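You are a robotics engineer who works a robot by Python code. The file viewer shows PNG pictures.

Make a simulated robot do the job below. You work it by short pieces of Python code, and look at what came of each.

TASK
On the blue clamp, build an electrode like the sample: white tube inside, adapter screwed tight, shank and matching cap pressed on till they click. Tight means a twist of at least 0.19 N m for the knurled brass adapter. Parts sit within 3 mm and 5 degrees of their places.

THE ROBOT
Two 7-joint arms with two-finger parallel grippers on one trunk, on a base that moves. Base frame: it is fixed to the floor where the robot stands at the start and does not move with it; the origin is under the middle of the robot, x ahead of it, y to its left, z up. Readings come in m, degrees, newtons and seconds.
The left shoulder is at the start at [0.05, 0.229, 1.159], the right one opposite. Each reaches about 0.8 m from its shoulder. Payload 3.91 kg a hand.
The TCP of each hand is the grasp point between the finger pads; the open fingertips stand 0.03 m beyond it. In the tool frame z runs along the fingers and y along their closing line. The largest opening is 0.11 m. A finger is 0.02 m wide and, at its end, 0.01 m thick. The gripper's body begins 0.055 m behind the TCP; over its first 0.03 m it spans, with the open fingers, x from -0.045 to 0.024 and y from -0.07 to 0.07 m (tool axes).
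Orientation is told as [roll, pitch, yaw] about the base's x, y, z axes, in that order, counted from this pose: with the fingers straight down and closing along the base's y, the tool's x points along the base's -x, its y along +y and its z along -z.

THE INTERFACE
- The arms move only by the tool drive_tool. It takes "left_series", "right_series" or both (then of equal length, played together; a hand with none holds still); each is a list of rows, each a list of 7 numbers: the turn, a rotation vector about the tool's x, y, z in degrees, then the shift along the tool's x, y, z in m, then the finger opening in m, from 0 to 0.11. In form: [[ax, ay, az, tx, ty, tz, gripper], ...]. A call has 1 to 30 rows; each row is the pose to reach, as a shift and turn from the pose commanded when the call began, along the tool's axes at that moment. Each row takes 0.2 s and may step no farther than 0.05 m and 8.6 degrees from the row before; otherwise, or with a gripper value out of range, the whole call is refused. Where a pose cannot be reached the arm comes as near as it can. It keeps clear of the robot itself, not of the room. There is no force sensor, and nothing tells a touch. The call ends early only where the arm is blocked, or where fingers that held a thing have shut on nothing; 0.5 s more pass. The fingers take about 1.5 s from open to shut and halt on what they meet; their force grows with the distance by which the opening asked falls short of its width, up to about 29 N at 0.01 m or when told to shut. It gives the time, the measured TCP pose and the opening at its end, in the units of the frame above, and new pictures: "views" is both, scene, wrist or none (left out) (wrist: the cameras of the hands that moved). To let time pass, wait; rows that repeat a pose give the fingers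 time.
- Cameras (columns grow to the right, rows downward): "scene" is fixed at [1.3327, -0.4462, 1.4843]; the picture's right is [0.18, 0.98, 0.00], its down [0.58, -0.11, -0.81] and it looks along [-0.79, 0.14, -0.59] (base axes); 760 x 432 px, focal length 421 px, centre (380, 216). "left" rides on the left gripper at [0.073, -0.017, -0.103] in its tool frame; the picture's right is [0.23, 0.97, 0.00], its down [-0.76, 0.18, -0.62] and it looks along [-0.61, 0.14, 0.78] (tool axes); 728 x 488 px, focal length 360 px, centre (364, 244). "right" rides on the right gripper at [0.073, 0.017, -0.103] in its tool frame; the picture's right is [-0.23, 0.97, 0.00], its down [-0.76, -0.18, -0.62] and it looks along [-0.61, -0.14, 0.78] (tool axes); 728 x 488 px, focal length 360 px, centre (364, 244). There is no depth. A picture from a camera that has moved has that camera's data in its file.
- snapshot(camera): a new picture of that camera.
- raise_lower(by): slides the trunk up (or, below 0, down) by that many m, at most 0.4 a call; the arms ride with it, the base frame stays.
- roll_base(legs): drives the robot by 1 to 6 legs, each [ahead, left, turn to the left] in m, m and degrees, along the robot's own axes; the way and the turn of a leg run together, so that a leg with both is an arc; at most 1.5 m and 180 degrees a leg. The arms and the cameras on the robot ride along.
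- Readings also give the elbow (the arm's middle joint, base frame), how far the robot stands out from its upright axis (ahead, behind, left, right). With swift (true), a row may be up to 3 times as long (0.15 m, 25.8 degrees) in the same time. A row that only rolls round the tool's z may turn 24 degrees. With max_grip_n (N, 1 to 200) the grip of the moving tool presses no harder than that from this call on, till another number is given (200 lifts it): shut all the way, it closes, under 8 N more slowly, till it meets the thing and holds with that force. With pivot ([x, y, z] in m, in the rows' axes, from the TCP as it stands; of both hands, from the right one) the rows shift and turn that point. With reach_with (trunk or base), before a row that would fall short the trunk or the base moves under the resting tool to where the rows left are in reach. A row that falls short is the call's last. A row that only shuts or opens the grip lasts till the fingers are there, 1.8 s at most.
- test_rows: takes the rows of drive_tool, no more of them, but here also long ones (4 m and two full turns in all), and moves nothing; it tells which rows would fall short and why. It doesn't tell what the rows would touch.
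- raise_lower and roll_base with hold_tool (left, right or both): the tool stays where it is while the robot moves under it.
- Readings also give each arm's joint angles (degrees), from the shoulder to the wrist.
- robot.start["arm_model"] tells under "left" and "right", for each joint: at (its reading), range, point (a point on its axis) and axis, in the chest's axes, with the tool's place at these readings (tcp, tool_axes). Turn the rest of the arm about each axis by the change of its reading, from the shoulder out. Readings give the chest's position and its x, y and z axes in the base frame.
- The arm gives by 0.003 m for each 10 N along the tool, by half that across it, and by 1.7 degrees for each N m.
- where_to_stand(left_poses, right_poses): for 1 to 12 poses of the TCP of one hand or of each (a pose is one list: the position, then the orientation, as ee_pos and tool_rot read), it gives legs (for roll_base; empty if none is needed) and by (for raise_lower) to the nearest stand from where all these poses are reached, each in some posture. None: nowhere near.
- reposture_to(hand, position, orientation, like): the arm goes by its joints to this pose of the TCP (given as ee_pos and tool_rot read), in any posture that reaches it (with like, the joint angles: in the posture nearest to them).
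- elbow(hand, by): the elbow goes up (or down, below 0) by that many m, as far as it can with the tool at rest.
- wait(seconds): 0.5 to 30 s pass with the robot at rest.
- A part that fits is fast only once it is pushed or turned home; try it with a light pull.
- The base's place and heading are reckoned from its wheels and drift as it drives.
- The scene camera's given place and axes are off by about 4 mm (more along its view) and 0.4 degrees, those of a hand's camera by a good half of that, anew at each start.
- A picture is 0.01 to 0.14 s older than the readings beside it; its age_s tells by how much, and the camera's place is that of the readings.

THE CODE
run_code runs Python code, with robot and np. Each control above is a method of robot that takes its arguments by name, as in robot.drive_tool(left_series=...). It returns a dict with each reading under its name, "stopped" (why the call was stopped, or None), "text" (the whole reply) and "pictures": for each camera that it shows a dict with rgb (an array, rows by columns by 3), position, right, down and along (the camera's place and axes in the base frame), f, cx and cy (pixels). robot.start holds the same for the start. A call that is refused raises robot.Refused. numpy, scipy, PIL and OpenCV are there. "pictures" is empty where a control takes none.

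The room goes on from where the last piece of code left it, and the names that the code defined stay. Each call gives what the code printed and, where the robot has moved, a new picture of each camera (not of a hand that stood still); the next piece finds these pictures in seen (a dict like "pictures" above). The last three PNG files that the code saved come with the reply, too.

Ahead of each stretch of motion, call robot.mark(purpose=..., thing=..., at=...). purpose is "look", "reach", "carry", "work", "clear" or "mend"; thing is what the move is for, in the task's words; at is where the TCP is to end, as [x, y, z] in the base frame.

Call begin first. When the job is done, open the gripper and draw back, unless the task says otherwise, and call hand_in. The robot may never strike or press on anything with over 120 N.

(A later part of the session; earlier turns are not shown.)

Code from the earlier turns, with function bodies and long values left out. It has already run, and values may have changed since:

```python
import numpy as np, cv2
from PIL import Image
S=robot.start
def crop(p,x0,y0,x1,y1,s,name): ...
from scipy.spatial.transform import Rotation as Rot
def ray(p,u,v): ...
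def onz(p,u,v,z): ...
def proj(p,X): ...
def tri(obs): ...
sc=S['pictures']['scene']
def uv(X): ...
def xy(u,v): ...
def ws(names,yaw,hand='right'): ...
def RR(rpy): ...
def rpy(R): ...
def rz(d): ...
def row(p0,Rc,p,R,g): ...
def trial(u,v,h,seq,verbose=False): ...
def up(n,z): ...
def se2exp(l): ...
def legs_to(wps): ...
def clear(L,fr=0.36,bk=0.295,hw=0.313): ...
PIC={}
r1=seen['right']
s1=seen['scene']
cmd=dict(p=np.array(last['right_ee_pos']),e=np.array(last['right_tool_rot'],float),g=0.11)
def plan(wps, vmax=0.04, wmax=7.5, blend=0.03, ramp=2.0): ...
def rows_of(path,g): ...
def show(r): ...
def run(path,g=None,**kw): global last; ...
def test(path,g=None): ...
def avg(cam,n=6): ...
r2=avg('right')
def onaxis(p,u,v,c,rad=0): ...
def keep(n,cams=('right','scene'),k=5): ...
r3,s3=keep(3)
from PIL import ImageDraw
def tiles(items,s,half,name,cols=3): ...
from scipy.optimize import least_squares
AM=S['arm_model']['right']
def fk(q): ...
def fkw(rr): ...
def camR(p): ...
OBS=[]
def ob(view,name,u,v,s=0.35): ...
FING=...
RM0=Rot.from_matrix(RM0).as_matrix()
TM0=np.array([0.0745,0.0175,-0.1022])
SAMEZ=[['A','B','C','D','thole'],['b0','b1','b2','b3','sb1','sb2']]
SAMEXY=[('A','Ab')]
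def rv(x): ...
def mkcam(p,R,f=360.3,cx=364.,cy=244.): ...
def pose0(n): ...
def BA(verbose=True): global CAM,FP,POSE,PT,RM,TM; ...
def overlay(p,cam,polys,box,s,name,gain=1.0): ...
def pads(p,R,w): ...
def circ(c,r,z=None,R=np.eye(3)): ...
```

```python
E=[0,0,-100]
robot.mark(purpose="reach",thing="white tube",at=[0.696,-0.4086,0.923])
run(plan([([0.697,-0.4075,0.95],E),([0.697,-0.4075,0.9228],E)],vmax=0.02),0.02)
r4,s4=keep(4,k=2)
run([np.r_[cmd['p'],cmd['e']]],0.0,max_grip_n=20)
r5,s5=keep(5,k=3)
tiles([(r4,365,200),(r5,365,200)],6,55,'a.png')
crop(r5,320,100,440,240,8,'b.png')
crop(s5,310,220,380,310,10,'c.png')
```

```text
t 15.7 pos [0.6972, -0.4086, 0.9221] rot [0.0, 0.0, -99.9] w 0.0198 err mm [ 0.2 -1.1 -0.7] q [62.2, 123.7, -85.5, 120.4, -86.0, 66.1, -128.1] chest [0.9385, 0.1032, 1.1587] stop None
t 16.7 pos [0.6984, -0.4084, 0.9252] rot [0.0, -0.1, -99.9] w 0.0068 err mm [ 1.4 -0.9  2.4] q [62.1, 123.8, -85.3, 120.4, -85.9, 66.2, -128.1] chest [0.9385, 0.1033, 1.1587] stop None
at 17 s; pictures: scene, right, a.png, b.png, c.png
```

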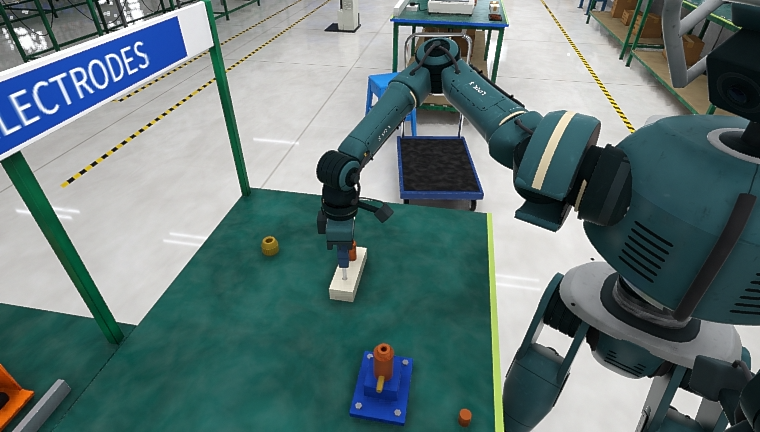

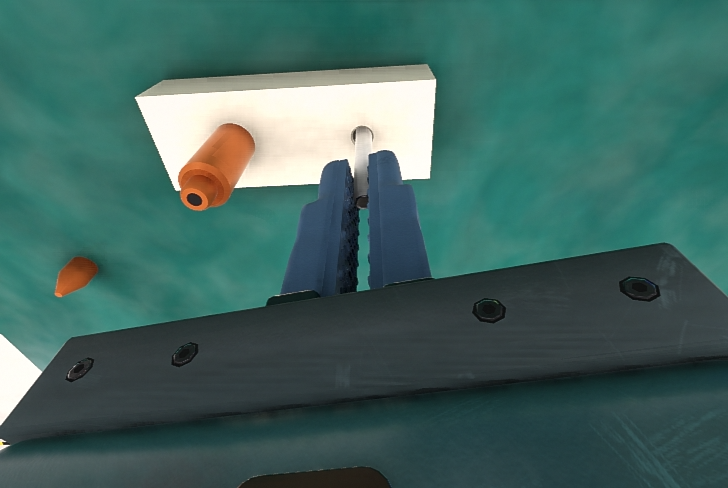

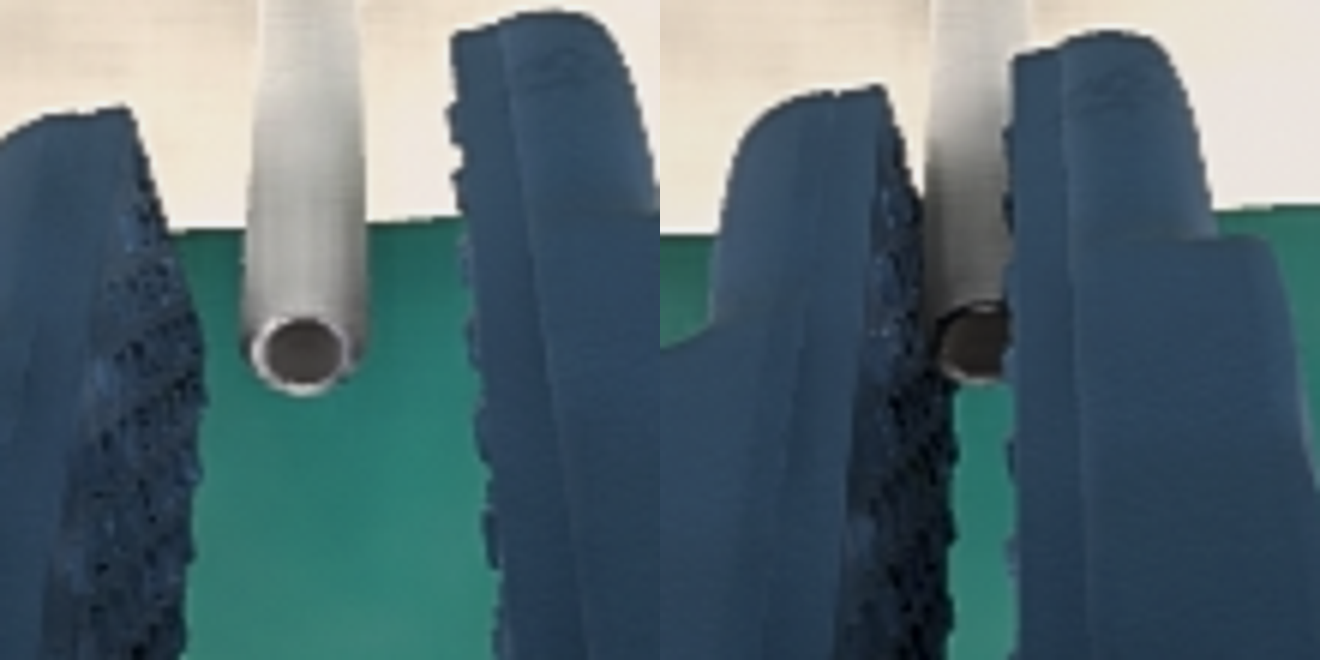

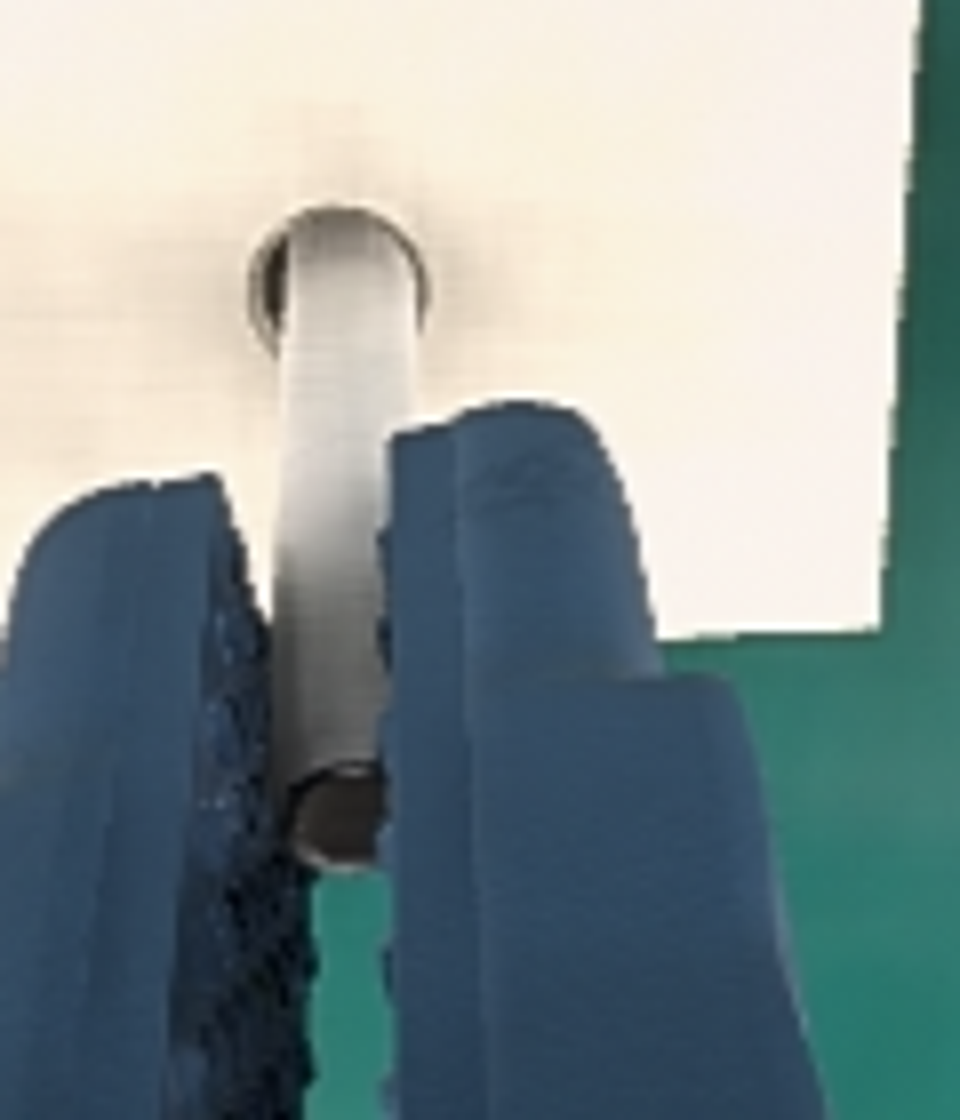

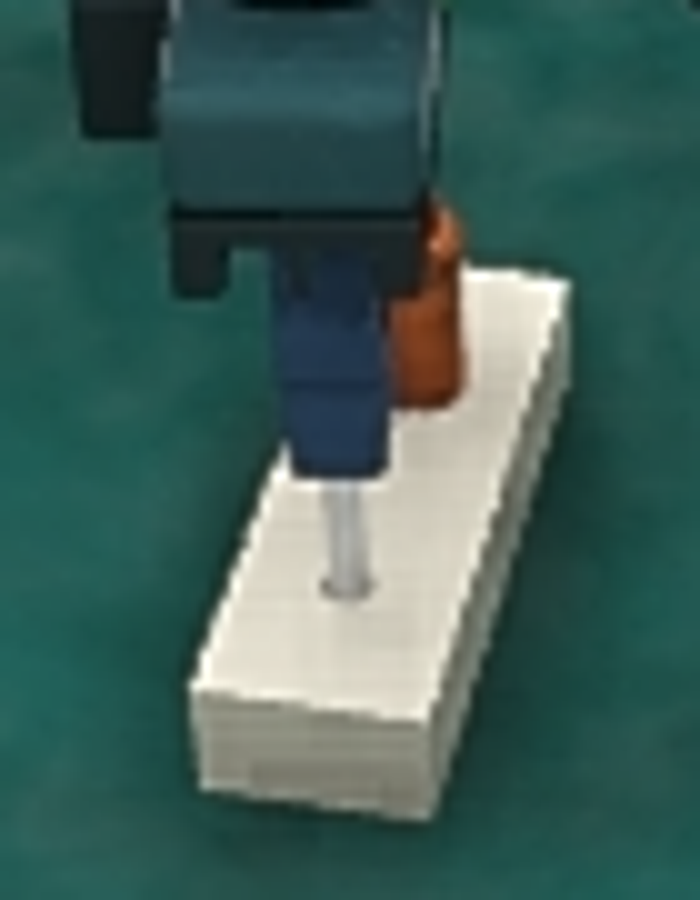

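```python
from scipy.ndimage import map_coordinates, gaussian_filter1d
def edgepts(img,q,nrm,rng=3.0,chan=None,sign=0):
    s=np.arange(-rng-1,rng+1.01,0.1);out=[];W=[]
    for a,n in zip(q,nrm):
        pts=a+s[:,None]*n
        pr=np.stack([map_coordinates(img[...,c].astype(float) if img.dtype!=float else img[...,c],[pts[:,1]-0.5,pts[:,0]-0.5],order=1,mode='nearest') for c in range(3)],1)
        d=gaussian_filter1d(pr,6,axis=0,order=1)*10
        m=np.linalg.norm(d,axis=1) if chan is None else (np.abs(d@chan) if sign==0 else sign*(d@chan))
        m=np.where(np.abs(s)<=rng,m,-1e9);i=np.argmax(m);out.append(pts[i]);W.append(m[i])
    return np.array(out),np.array(W)
def fitline(img,cam,X0,X1,rng=4,**k):
    q=proj(cam,X0+np.linspace(0.06,0.94,30)[:,None]*(X1-X0));t=q[-1]-q[0];t/=np.linalg.norm(t)
    e,w=edgepts(img,q,[np.array([-t[1],t[0]])]*len(q),rng,**k)
    l=cv2.fitLine(e.astype(np.float32),cv2.DIST_HUBER,0.3,0.001,0.001).ravel();return l
def isect(a,b):
    t=np.linalg.solve(np.array([a[:2],-b[:2]]).T,b[2:]-a[2:]);return a[2:]+t[0]*a[:2]
def camof(n):
    if n in CAM: return CAM[n]
    p,R=pose0(n);return mkcam(p+R@TM,R@RM)
def corner(n,k,nb,frac=(0.15,0.6)):
    img=PIC[n]['pics']['right']['rgb'].astype(float);c=camof(n)
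    return isect(*[fitline(img,c,PT[k],PT[k]+(PT[j]-PT[k])*f) for j,f in zip(nb,frac)])
def fitcirc(img,cam,c,r,rng=2.5,arc=(0,360),it=3,fixr=False,**k):
    c=np.array(c,float);img=img.astype(float)
    for i in range(it):
        t=np.radians(np.concatenate([np.linspace(a,b,40) for a,b in np.reshape(arc,(-1,2))]));dv=np.stack([np.cos(t),np.sin(t),0*t],1);tv=np.stack([-np.sin(t),np.cos(t),0*t],1)
        q=proj(cam,c+r*dv);tg=proj(cam,c+r*dv+1e-5*tv)-q;nr=np.stack([-tg[:,1],tg[:,0]],1);nr/=np.linalg.norm(nr,axis=1)[:,None]
        nr*=np.sign(np.sum(nr*(proj(cam,c+1.01*r*dv)-q),1))[:,None]
        e,w=edgepts(img,q,nr,rng if i==0 else min(rng,1.5),**k)
        Xs=np.array([onz(cam,u,v,c[2])[:2] for u,v in e])*1000
        f=lambda x:np.linalg.norm(Xs-x[:2],axis=1)-(r*1000 if fixr else x[2])
        s=least_squares(f,np.r_[c[:2],r]*1000,loss='cauchy',f_scale=0.12);c[:2]=s.x[:2]/1000;r=s.x[2]/1000
    return c,r,np.median(np.abs(s.fun))
for n in (4,5):
    print(n,PIC[n]['pics']['right']['position'],pose0(n)[0],fkw(PIC[n]['r'])[0])
    for k,nb,fr in (('A','CB',(0.3,0.8)),('B','DA',(0.07,0.8)),('C','AD',(0.3,0.7))):
        q=corner(n,k,nb,fr);print(k,q,proj(camof(n),PT[k]));ob(n,k,*q,0.25)
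    c,rad,e=fitcirc(PIC[n]['pics']['right']['rgb'],camof(n),PT['shank'],0.003,rng=4,chan=np.array([1,0,0]),sign=1);print(c,rad,e);ob(n,'shank',*proj(camof(n),c),0.2)
ob(4,'tube',310+302/6,145+351/6,0.25)
for k,nb,fr in (('A','CB',(0.3,0.8)),('C','AD',(0.3,0.7))): print(k,corner(3,k,nb,fr),[o for o in OBS if o[:2]==(3,k)])
tiles([(r4,75,277),(r5,75,277),(r4,362,135)],8,25,'a.png')
```

```text
4 [ 0.7269 -0.3386  1.0254] [ 0.6971 -0.4087  0.9226] [ 0.6977 -0.4092  0.9224]
A [436.3179  79.5658] [436.0973  79.2538]
B [430.0069 178.846 ] [429.6113 178.7777]
C [133.4331  97.245 ] [132.8245  96.9402]
[ 0.6339 -0.3869  0.9037] 0.002920507757521196 0.03601239379221388
5 [ 0.7259 -0.3376  1.0252] [ 0.6972 -0.4081  0.9241] [ 0.6973 -0.4092  0.9234]
A [436.2647  79.4455] [435.6875  79.6805]
B [429.8575 178.9489] [429.4057 178.3742]
C [134.7577  96.9343] [135.1523  97.5342]
[ 0.6336 -0.3866  0.9037] 0.0029245843662624796 0.032078453445918864
A [435.3245  59.9754] [(3, 'A', 435.25, 59.625, 0.35)]
C [193.8207  74.5985] [(3, 'C', 193.625, 74.75, 0.35)]
at 17 s; pictures: a.png
```

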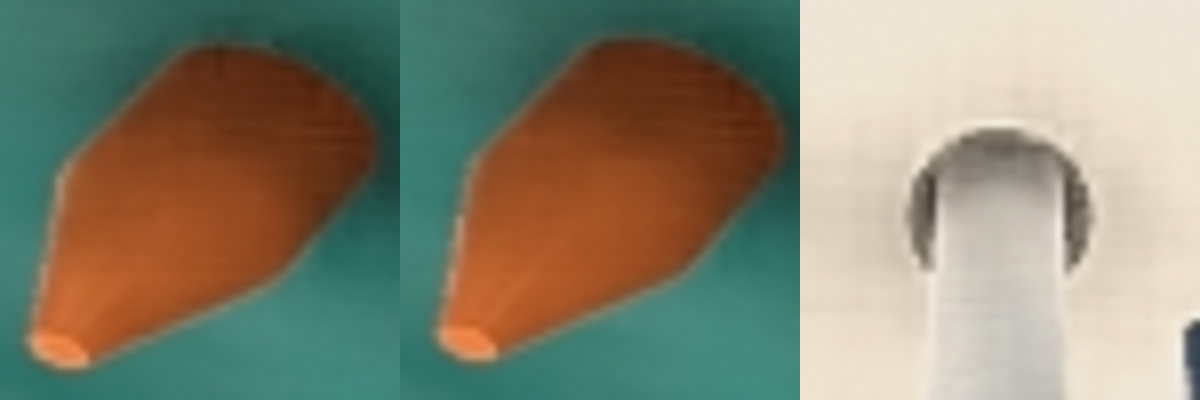

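```python
ob(4,'cap',50+59/8,252+351/8);ob(5,'cap',50+67/8,252+343/8);ob(4,'thole',337+200/8,110+215/8)
FING+= [(0.0198,-1,1,310+130/6,145+106/6),(0.0198,1,1,310+450/6,145+33/6)]
robot.mark(purpose="carry",thing="white tube",at=[0.9394,-0.3681,1.039])
H=np.array([0.9397,-0.3670])
path=plan([([0.697,-0.4075,1.02],E),([*H,1.075],E),([*H,1.039],E)],vmax=0.035,blend=[0.05,0.05]);test(path)
run(path)
r6,s6=keep(6)
crop(r6,280,30,460,210,7,'a.png')
crop(s6,350,290,420,380,12,'b.png')
```

```text
13 every row is in reach
t 19.7 pos [0.9397, -0.3693, 1.0379] rot [0.0, -0.1, -99.9] w 0.0068 err mm [ 0.  -2.3 -1.1] q [55.3, 77.5, -37.1, 126.5, -84.4, 109.4, -77.8] chest [0.9385, 0.1033, 1.1584] stop None
at 20 s; pictures: scene, right, a.png, b.png
```

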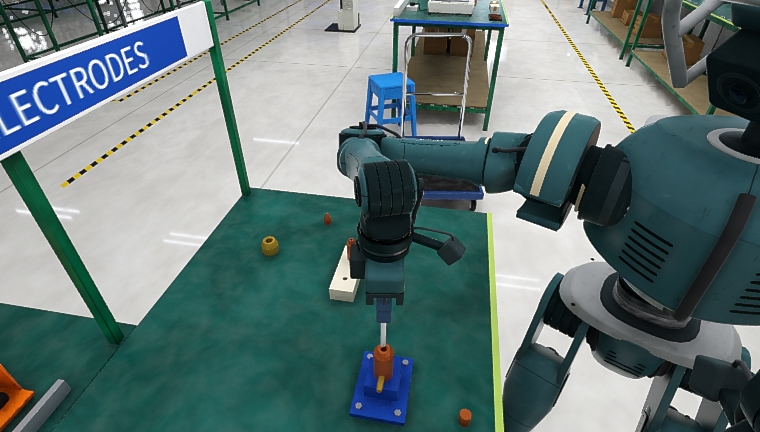

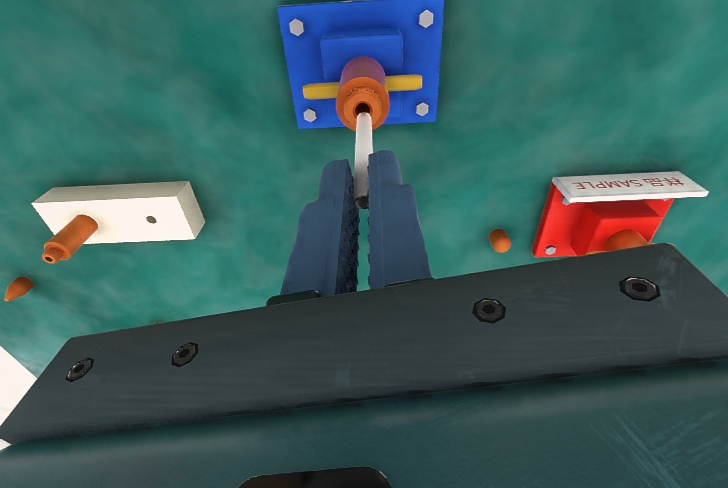

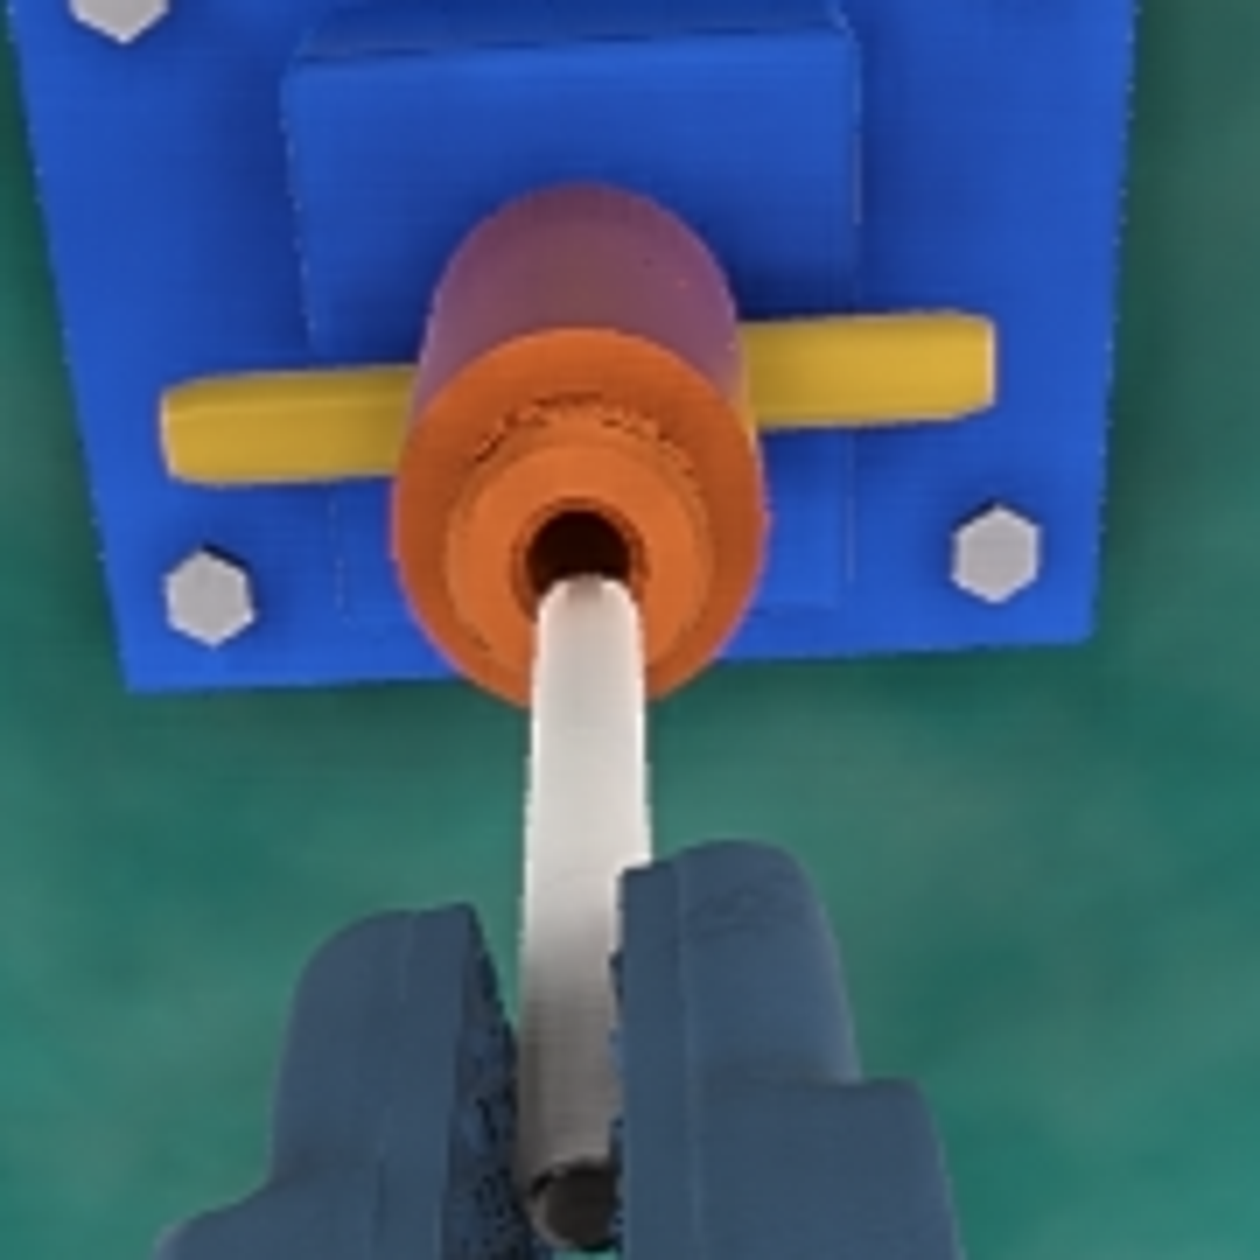

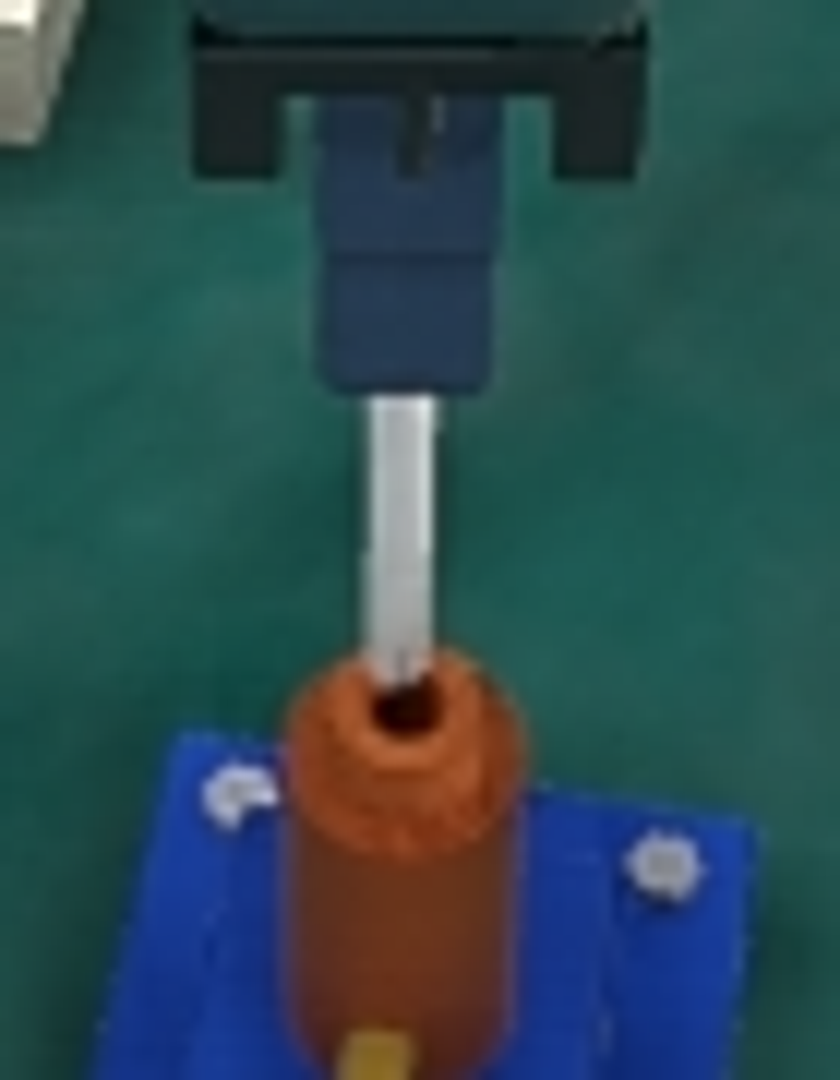

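```python
def pose0(n):
    rr=PIC[n]['r'];c=PIC[n]['pics']['right'];pf,Rf=fkw(rr)
    R=Rot.from_matrix([RR(rr['right_tool_rot']),Rot.from_matrix(camR(c)).as_matrix()@RM0.T,Rot.from_matrix(Rf).as_matrix()]).mean([1,2,1]).as_matrix()
    return (np.array(rr['right_ee_pos'])+c['position']-R@TM0+1.5*pf)/3.5,R
def blob(img,u,v,h=13):
    x0,y0=int(round(u))-h,int(round(v))-h;a=img[max(y0,0):y0+2*h,max(x0,0):x0+2*h].astype(float);m=a[...,0]
    lo,hi=np.percentile(m,20),np.percentile(m,93);w=np.clip((m-lo)/(hi-lo)*2.5-0.9,0,1)
    yy,xx=np.mgrid[:w.shape[0],:w.shape[1]];return max(x0,0)+0.5+(w*xx).sum()/w.sum(),max(y0,0)+0.5+(w*yy).sum()/w.sum()
c6=camof(6)
for i in range(4):
    q=proj(c6,PT['b%d'%i]);b=blob(r6['rgb'],*q);print(i,q,b);ob(6,'b%d'%i,*b,0.2)
for k,nb,fr in (('B','DA',(0.5,0.8)),('C','AD',(0.5,0.6)),('A','CB',(0.5,0.8))):
    q=corner(6,k,nb,fr);print(k,q,proj(c6,PT[k]));ob(6,k,*q,0.35)
c,rad,e=fitcirc(r6['rgb'],c6,PT['thole'],0.0055);print('thole',c,rad,e);ob(6,'thole',*proj(c6,c),0.25)
c,rad,e=fitcirc(r6['rgb'],c6,PT['shank'],0.003,chan=np.array([1,0,0]),sign=1);print('shank',c,rad,e);ob(6,'shank',*proj(c6,c),0.25)
for r_,dz,rg in ((0.0105,0,1.5),(0.006,0,1.0),(0.0045,-0.002,1.5),(0.0165,-0.012,3)):
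    print(r_,fitcirc(r6['rgb'],c6,PT['hole']+[0,0,dz],r_,rng=rg,arc=(-40,190)))
print(proj(c6,PT['hole']))
crop(r6,335,75,395,135,20,'a.png')
tiles([(r6,25,290),(r6,551,250)],10,25,'b.png')
```

```text
0 [296.4905  25.291 ] (np.float64(296.5205779810572), np.float64(27.362814515935767))
1 [309.7124 113.9048] (np.float64(309.7559328103908), np.float64(115.67345617571635))
2 [426.4765  16.879 ] (np.float64(426.2693863225764), np.float64(18.862749812302575))
3 [422.6464 107.4814] (np.float64(422.33654441503097), np.float64(109.33944747276266))
B [195.4275 239.3334] [195.2085 237.8081]
C [ 30.8822 203.3462] [ 30.377  201.9611]
A [176.5237 196.3276] [176.2777 194.913 ]
thole [ 0.6957 -0.4097  0.85  ] 0.004482987738915 0.0982157093973215
shank [ 0.6327 -0.388   0.9037] 0.002603324882135112 0.09450166093395951
0.0105 (array([ 0.9391, -0.3686,  0.9298]), np.float64(0.010974917660867594), np.float64(0.10447817994211483))
0.006 (array([ 0.9387, -0.3692,  0.9298]), np.float64(0.005740840862311945), np.float64(0.062042742440286514))
0.0045 (array([ 0.9392, -0.37  ,  0.9278]), np.float64(0.0050294018739807465), np.float64(0.09085151433937888))
0.0165 (array([ 0.9385, -0.3698,  0.9178]), np.float64(0.01624203060109054), np.float64(0.06162516054371281))
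[362.9306 109.107 ]
at 20 s; pictures: a.png, b.png
```

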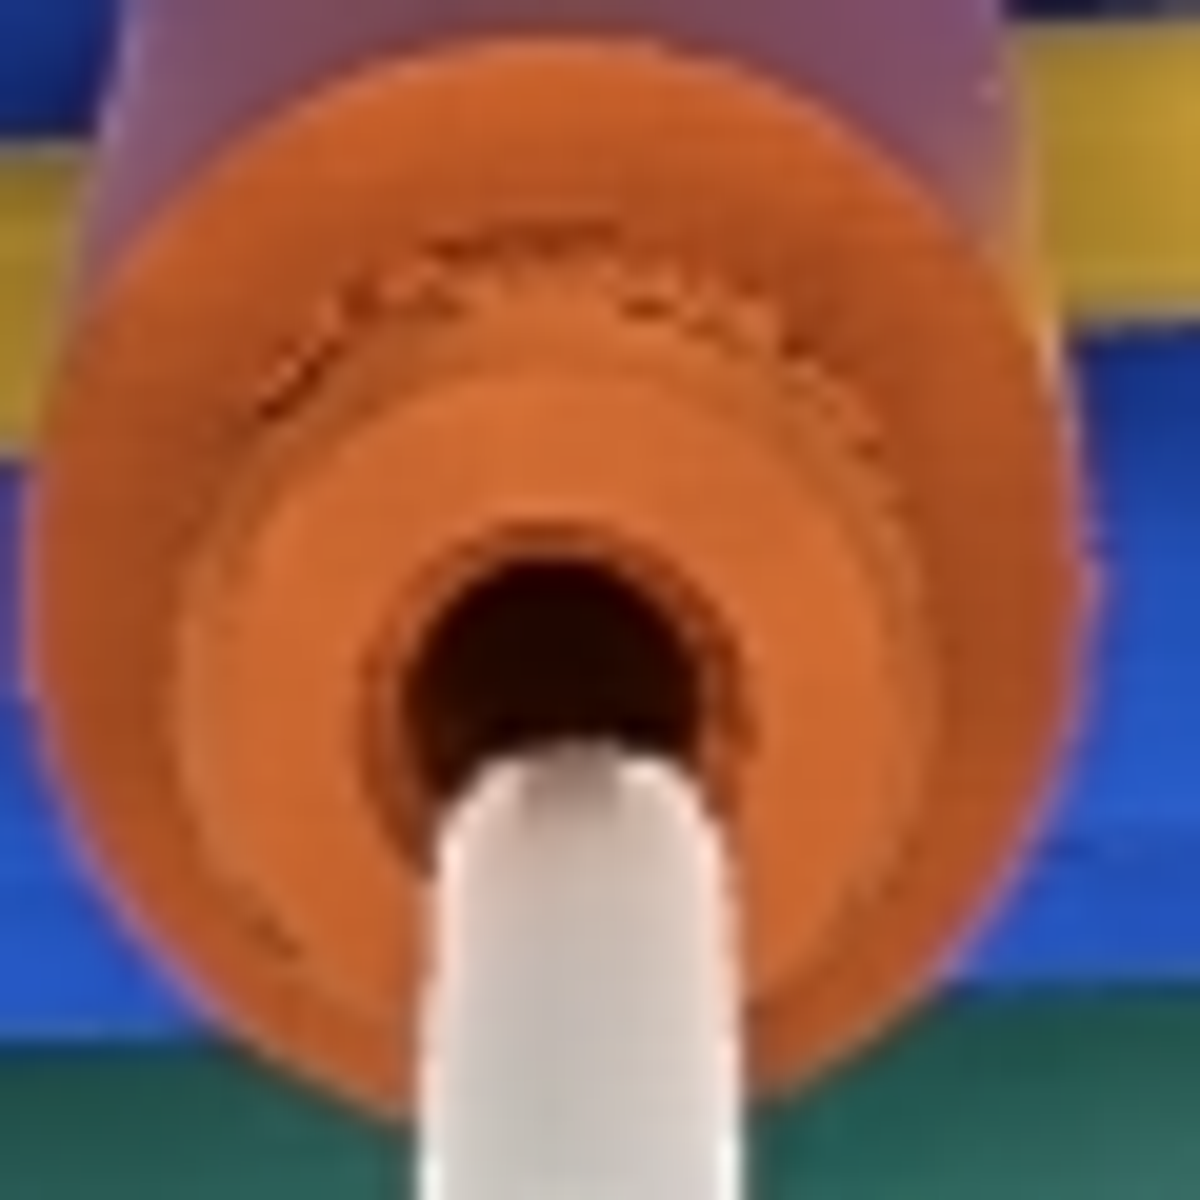

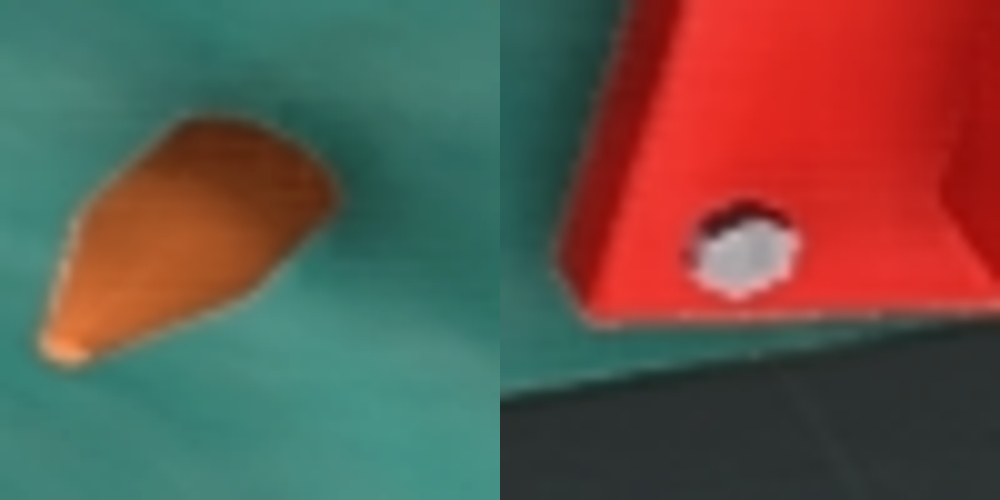

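```python
ob(6,'hole',335+556/20,75+715/20,0.2);ob(6,'cap',6.3,265+35.0);ob(6,'sb1',526+24.6,225+25.7)
BA(verbose=['hole','shank','cap','tube','A','Ab'])
def sil(img,cam,c,r,z0,z1,rng=3,n=25,axis=np.array([0,0,1.]),**k):
    out=[]
    for sg in (-1,1):
        C=np.array(c,float)+np.outer(np.linspace(z0,z1,n)-c[2],axis)
        d=cam['position']-C[0];d-=axis*(d@axis);D=np.linalg.norm(d);d/=D;t=np.cross(axis,d)
        off=r*(d*r/D+sg*t*np.sqrt(1-(r/D)**2))
        q=proj(cam,C+off);tt=q[-1]-q[0];tt/=np.linalg.norm(tt);nr=np.array([-tt[1],tt[0]]);nr*=np.sign(nr@(q[0]-proj(cam,C[0])))
        e,w=edgepts(img.astype(float),q,[nr]*n,rng,**k);out+= [ray(cam,*x) for x in e]
    return out
def cylfit(sets,c,r,tiltsd=5.):
    def f(x):
        cc=np.array(c)+[x[0]/1000,x[1]/1000,0];a=np.array([np.radians(x[2]),np.radians(x[3]),1]);res=[x[2]/tiltsd*0.15,x[3]/tiltsd*0.15]
        for i,s in enumerate(sets):
            for o,d in s:
                n=np.cross(d,a);res.append(abs((o-cc)@n)/np.linalg.norm(n)*1000-x[4+i])
        return res
    s=least_squares(f,[0,0,0,0]+[r*1000]*len(sets),loss='cauchy',f_scale=0.2);return s.x,np.median(np.abs(s.fun))
h=PT['hole']
A_=sil(r6['rgb'],CAM[6],h+[0.001,0,0],0.004,0.947,0.985,chan=np.array([0,1,0.]),sign=-1)
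B_=sil(s6['rgb'],CAM['s'],h,0.004,0.95,0.99,rng=2,chan=np.array([0,1,0.]),sign=-1)
print(cylfit([A_,B_],h,0.004))
print('scene hole',proj(CAM['s'],h),fitcirc(s3['rgb'],CAM['s'],h-[0,0,0.012],0.0162,rng=2,arc=(70,270)))
Bs=sil(s3['rgb'],CAM['s'],h,0.016,0.875,0.912,rng=2,chan=np.array([1,0,0.]),sign=-1);As=sil(r6['rgb'],CAM[6],h,0.016,0.86,0.912,rng=2,chan=np.array([1,0,0.]),sign=-1)
print('holder',cylfit([As,Bs],h,0.016,0.01))
print(POSE[6][0],rpy(POSE[6][1]),cmd)
```

```text
chi2 40.7 dof 116
TM [ 0.0681  0.0164 -0.1015] [0.3805 0.2152 1.1925] rot [ 0.1727  0.0664 -0.009 ] scene [ 4.9613  1.6442  3.0908  0.4156 -0.1578  0.9258] finger [-0.3862  0.9429 -0.9643]
 view 1 [ 0.08 -0.3  -0.03 -0.02 -0.    0.02] [ 0.8955 -0.3101  1.2145]
 view 2 [-0.21 -0.03 -0.   -0.02  0.01 -0.01] [ 0.8543 -0.3284  1.1799]
 view 3 [ 0.06  0.12  0.1  -0.01 -0.01 -0.  ] [ 0.691  -0.4035  0.9752]
 view 4 [-0.12  0.05  0.22 -0.01 -0.01 -0.04] [ 0.6972 -0.4089  0.9227]
 view 5 [ 0.05 -0.06 -0.2   0.02  0.01  0.04] [ 0.6973 -0.4087  0.9236]
 view 6 [ 0.14  0.22 -0.1   0.02 -0.02 -0.01] [ 0.9397 -0.3696  1.038 ]
  A [ 0.7378 -0.3972  0.8503] [0.27 0.37 1.34]
  Ab [ 0.7378 -0.3972  0.8203] [0.29 0.38 1.51]
  cap [ 0.4555 -0.431   0.8507] [2.04 0.85 1.94]
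  hole [ 0.9392 -0.3686  0.9298] [0.31 0.46 1.24]
  shank [ 0.6347 -0.3868  0.9044] [0.54 0.43 1.41]
  tube [ 0.6961 -0.4087  0.9123] [0.32 0.51 1.45]
(array([ 0.5153, -0.9012, -0.1222, -0.2532,  4.1159,  3.9597]), np.float64(0.0512607864710648))
scene hole [383.7422 348.8206] (array([ 0.9369, -0.368 ,  0.9178]), np.float64(0.016207071407625107), np.float64(0.1929437310111055))
holder (array([-0.0694, -0.0993,  0.0004,  0.0005, 16.1316, 16.3999]), np.float64(0.1264643229242619))
[ 0.9397 -0.3696  1.038 ] [ -0.0298   0.0303 -99.9546] {'p': array([ 0.9397, -0.367 ,  1.039 ]), 'e': array([   0.,    0., -100.]), 'g': 0.0}
at 20 s; pictures: none, as the robot has not moved
```

```python
H=cmd['p'][:2]+[-0.0006,0.0008]
robot.mark(purpose="carry",thing="white tube",at=[0.9392,-0.3686,1.0])
path=[np.r_[H,z,E] for z in (1.037,1.034,1.031,1.028,1.025,1.021,1.016,1.011,1.006,1.003,1.001)]
run(path,max_grip_n=10)
r7,s7=keep(7,k=3)
print(pose0(7)[0]-cmd['p'],pose0(6)[0]-PIC[6]['cmd']['p'])
tiles([(r6,365,160),(r7,365,160)],5,65,'a.png')
crop(s7,350,300,420,380,10,'b.png')
```

```text
t 22.2 pos [0.9393, -0.3669, 1.0008] rot [0.0, -0.1, -99.9] w 0.0068 err mm [ 0.2 -0.7 -0.2] q [49.7, 79.7, -39.7, 128.3, -88.8, 102.3, -78.8] chest [0.9385, 0.1032, 1.1584] stop None
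[ 0.0005 -0.0015 -0.0003] [-0.0002 -0.0028 -0.0009]
at 22 s; pictures: scene, right, a.png, b.png
```

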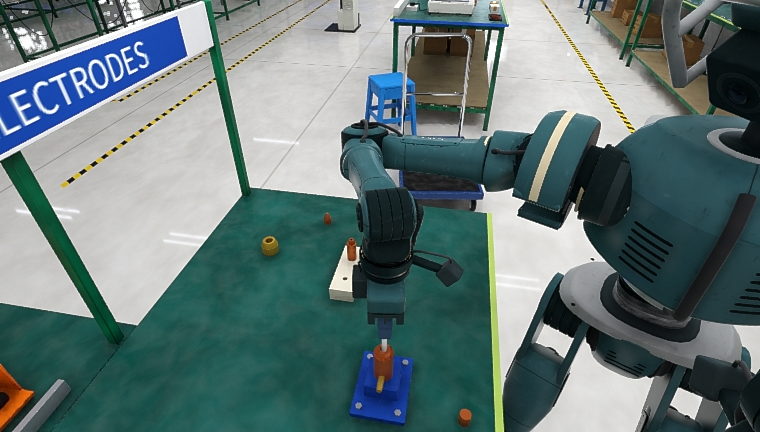

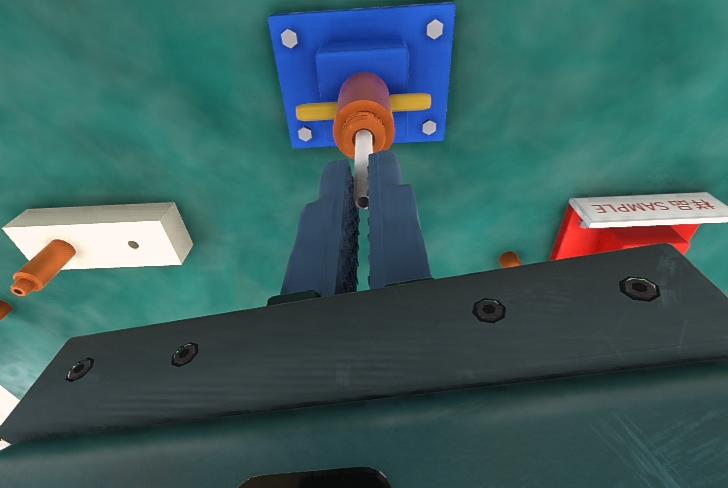

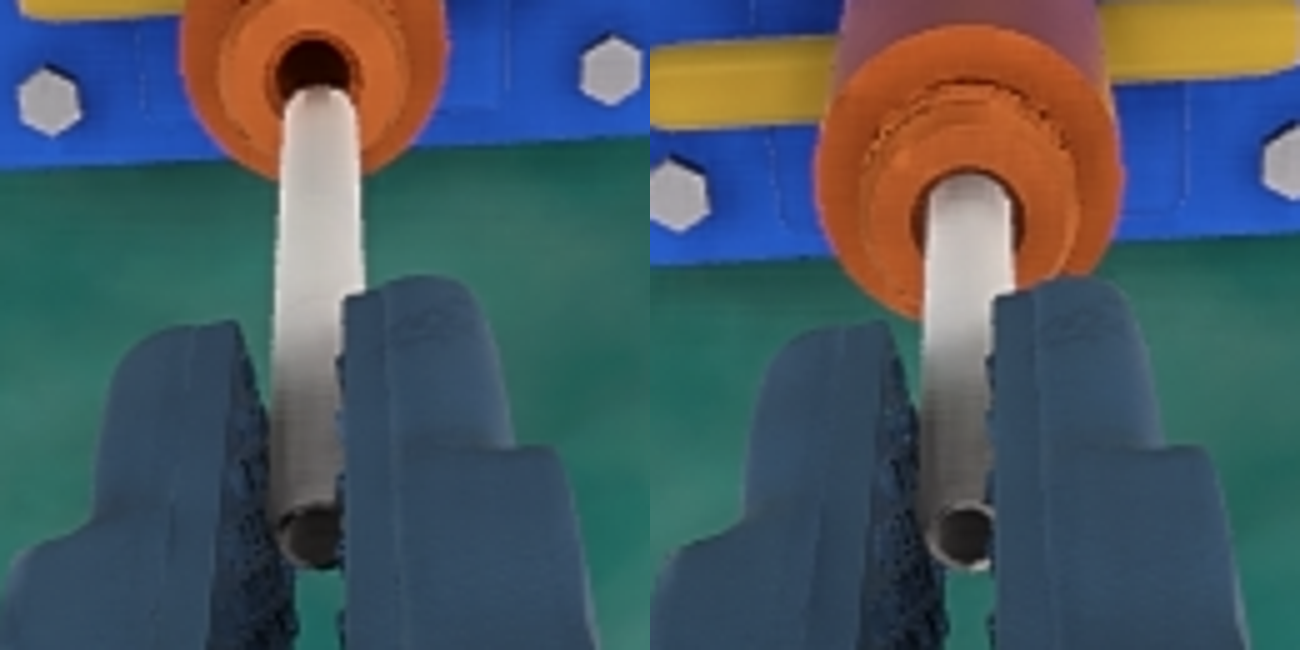

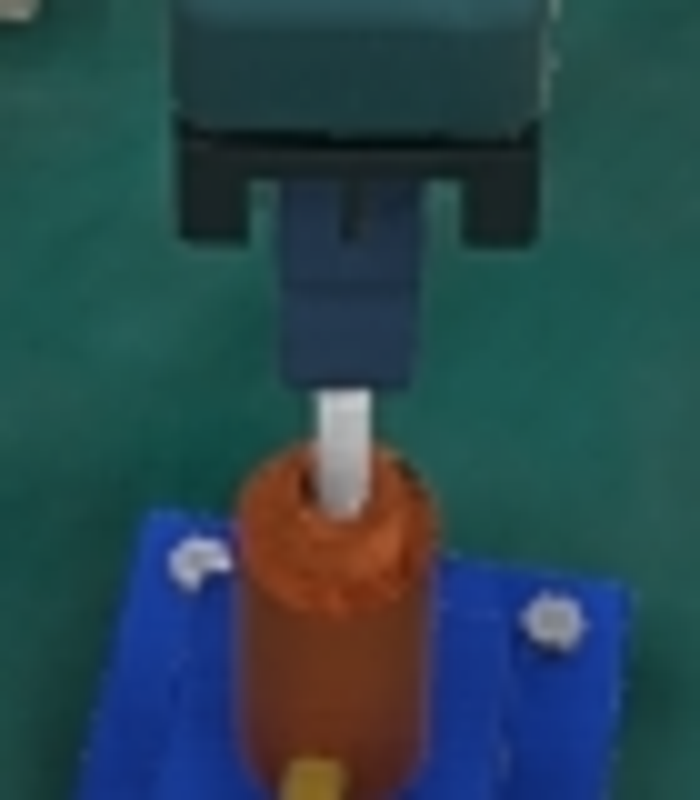

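```python
def vpose(n,names=('b0','b1','b2','b3'),extra=(),pr=True):
    p0,Rr=pose0(n);c=mkcam(p0+Rr@TM,Rr@RM);img=PIC[n]['pics']['right']['rgb'];oo=list(extra)
    for k in names:
        q=proj(c,PT[k])
        if not(12<q[0]<716 and 10<q[1]<300): continue
        hh=int(round(0.0085*360/((PT[k]-c['position'])@c['along'])))+1
        b=blob(img,*q,hh);b=blob(img,*b,hh) if np.all(np.isfinite(b)) else b
        pa=img[max(0,int(q[1])-hh):int(q[1])+hh,int(q[0])-hh:int(q[0])+hh];bd=np.concatenate([pa[0],pa[-1],pa[:,0],pa[:,-1]])
        ok=np.all(np.isfinite(b)) and np.linalg.norm(b-q)<4 and img[int(q[1]),int(q[0])].min()>110 and np.mean(bd[:,2]>1.7*bd[:,1])>0.85
        if ok: oo.append((k,b[0],b[1],0.12))
    def f(x):
        R=rv(x[3:])@Rr;cc=mkcam(p0+x[:3]/1000+R@TM,R@RM)
        return np.concatenate([x/[0.7,0.7,0.7,0.04,0.04,0.06]]+[(proj(cc,PT[k])-[u,v])/s for k,u,v,s in oo])
    s=least_squares(f,np.zeros(6));p=p0+s.x[:3]/1000;R=rv(s.x[3:])@Rr
    POSE[n]=(p,R);CAM[n]=mkcam(p+R@TM,R@RM);PIC[n]['obs']=oo
    if pr: print('view',n,[o[0] for o in oo],'chi',round(2*s.cost,1),'p',p,'minus cmd mm',np.round((p-PIC[n]['cmd']['p'])*1000,2),'rpy',np.round(rpy(R),2),'fk',fkw(PIC[n]['r'])[0])
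    return p,R
vpose(6);vpose(7)
def shift(a,b,box,m=10):
    x0,y0,x1,y1=box;f=lambda im,bb:cv2.resize(im['rgb'][bb[1]:bb[3],bb[0]:bb[2]].astype(np.float32),None,fx=5,fy=5,interpolation=cv2.INTER_CUBIC)
    r=cv2.matchTemplate(f(b,(x0-m,y0-m,x1+m,y1+m)),f(a,box),cv2.TM_CCOEFF_NORMED);j,i=np.unravel_index(r.argmax(),r.shape);return i/5-m,j/5-m,float(r.max())
print(shift(r6,r7,(359,192,367,213)))
H=H+[0,-0.0005];n=8
robot.mark(purpose="carry",thing="white tube",at=[0.9392,-0.3686,0.975])
for z in (0.987,0.974,0.964):
    run(plan([([*H,z],E)],vmax=0.005,ramp=1));rr_,ss_=keep(n,k=2);p,_=vpose(n);sh=shift(r7,rr_,(359,192,367,213),20);print(sh);n+=1
    if p[2]-z>0.0012 or sh[1]>1: break
tiles([(r7,365,170),(rr_,365,170)],5,65,'a.png')
crop(ss_,350,300,420,380,10,'b.png')
```

```text
view 6 ['b0', 'b1', 'b2', 'b3'] chi 0.5 p [ 0.9398 -0.3696  1.0379] minus cmd mm [ 0.06 -2.55 -1.05] rpy [ -0.04   0.01 -99.95] fk [ 0.9397 -0.3704  1.0377]
view 7 ['b0', 'b1', 'b2', 'b3'] chi 3.1 p [ 0.9393 -0.3679  1.0006] minus cmd mm [ 0.25 -1.73 -0.37] rpy [  0.04  -0.01 -99.94] fk [ 0.9398 -0.3683  1.0005]
(np.float64(-0.5999999999999996), np.float64(-0.8000000000000007), 0.7121835350990295)
t 23.2 pos [0.9403, -0.3679, 0.9918] rot [0.1, -0.1, -99.9] w 0.0068 err mm [ 1.2 -1.2  4.8] q [48.2, 80.1, -40.4, 128.4, -90.2, 100.4, -79.1] chest [0.9384, 0.1041, 1.1587] stop None
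view 8 ['b0', 'b2', 'b3'] chi 1.6 p [ 0.9393 -0.3679  0.9912] minus cmd mm [ 0.19 -1.22  4.17] rpy [  0.14  -0.09 -99.98] fk [ 0.9399 -0.3684  0.9912]
(np.float64(0.1999999999999993), np.float64(0.0), 0.8889665007591248)
at 23 s; pictures: scene, right, a.png, b.png
```

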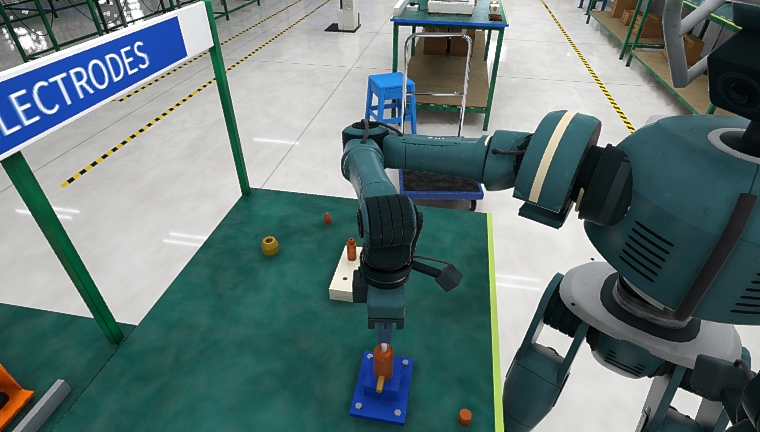

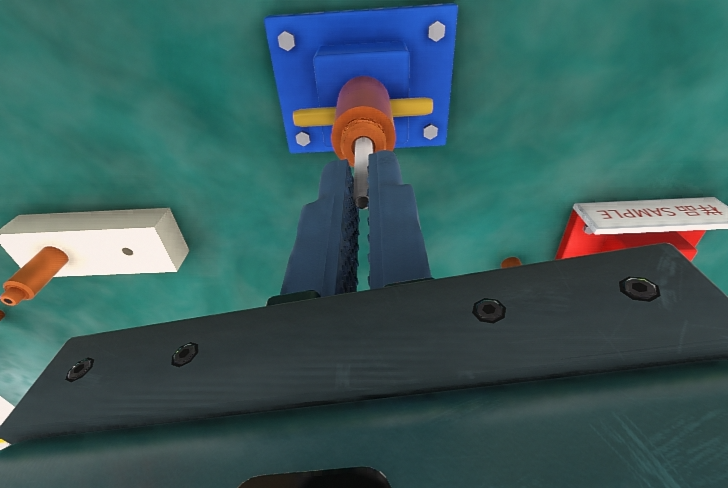

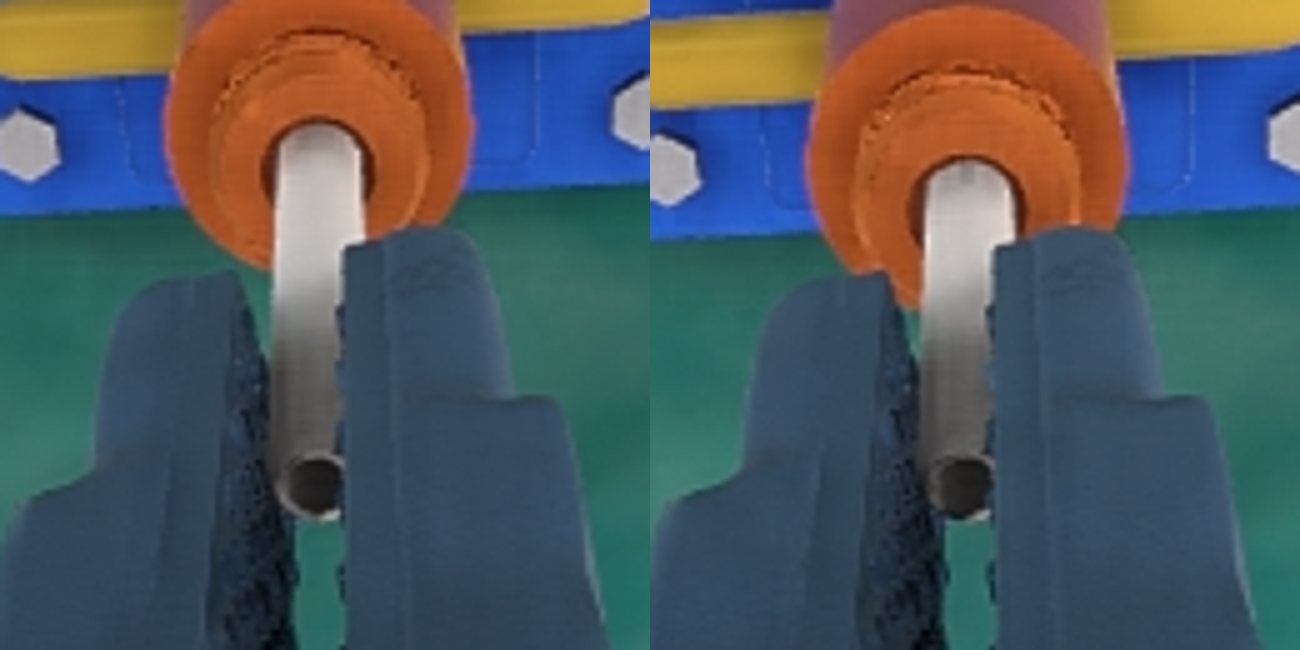

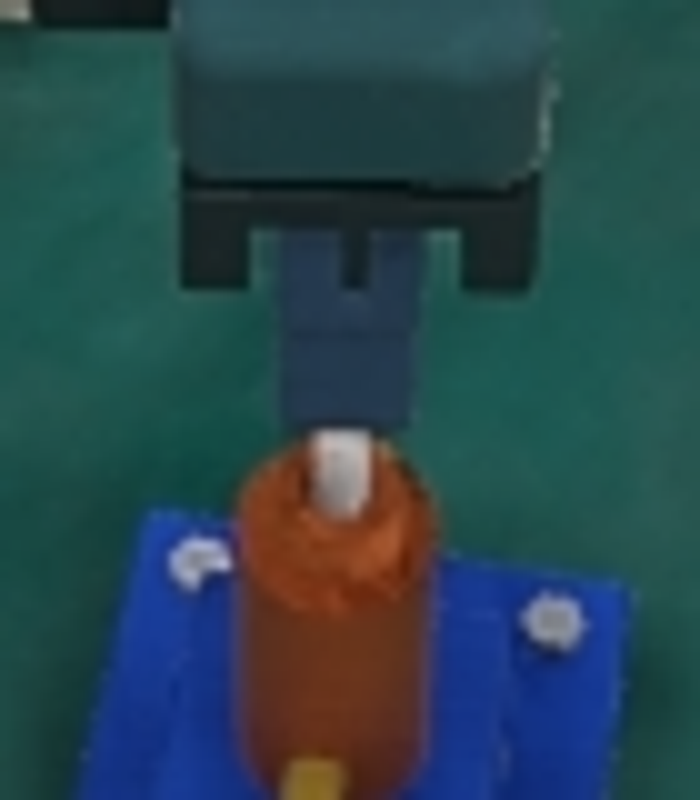

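```python
ad=onz(CAM['s'],230+236/6,190+301/6,0.8525);print(ad)
robot.mark(purpose="clear",thing="white tube",at=[0.939,-0.368,1.04])
run([np.r_[cmd['p'],cmd['e']]],0.025)
EA=[0,0,-140]
path=plan([([*H,1.06],E),([ad[0],ad[1],1.0],EA),([ad[0],ad[1]+0.001,0.905],EA)],vmax=0.045,blend=[0.035,0.06]);test(path,0.06)
robot.mark(purpose="reach",thing="knurled brass adapter",at=[float(ad[0]),float(ad[1]),0.853])
run(path,0.06)
r9,s9=keep(9)
crop(r9,260,80,480,240,6,'a.png')
crop(s9,350,310,420,390,12,'b.png')
crop(s9,235,190,305,270,12,'c.png')
```

```text
[ 0.5452 -0.5724  0.8525]
t 24.0 pos [0.9395, -0.368, 0.9874] rot [0.1, -0.1, -99.9] w 0.0247 err mm [ 0.4 -1.3  0.4] q [47.7, 80.2, -40.8, 128.6, -90.6, 99.8, -79.1] chest [0.9385, 0.1032, 1.1584] stop None
15 every row is in reach
t 27.5 pos [0.5438, -0.5719, 0.9055] rot [0.0, 0.0, -139.9] w 0.0599 err mm [-1.37 -0.54  0.5 ] q [51.4, 102.7, -81.8, 58.6, -66.6, 69.7, -132.2] chest [0.9385, 0.1032, 1.1584] stop None
at 28 s; pictures: scene, right, a.png, b.png, c.png
```

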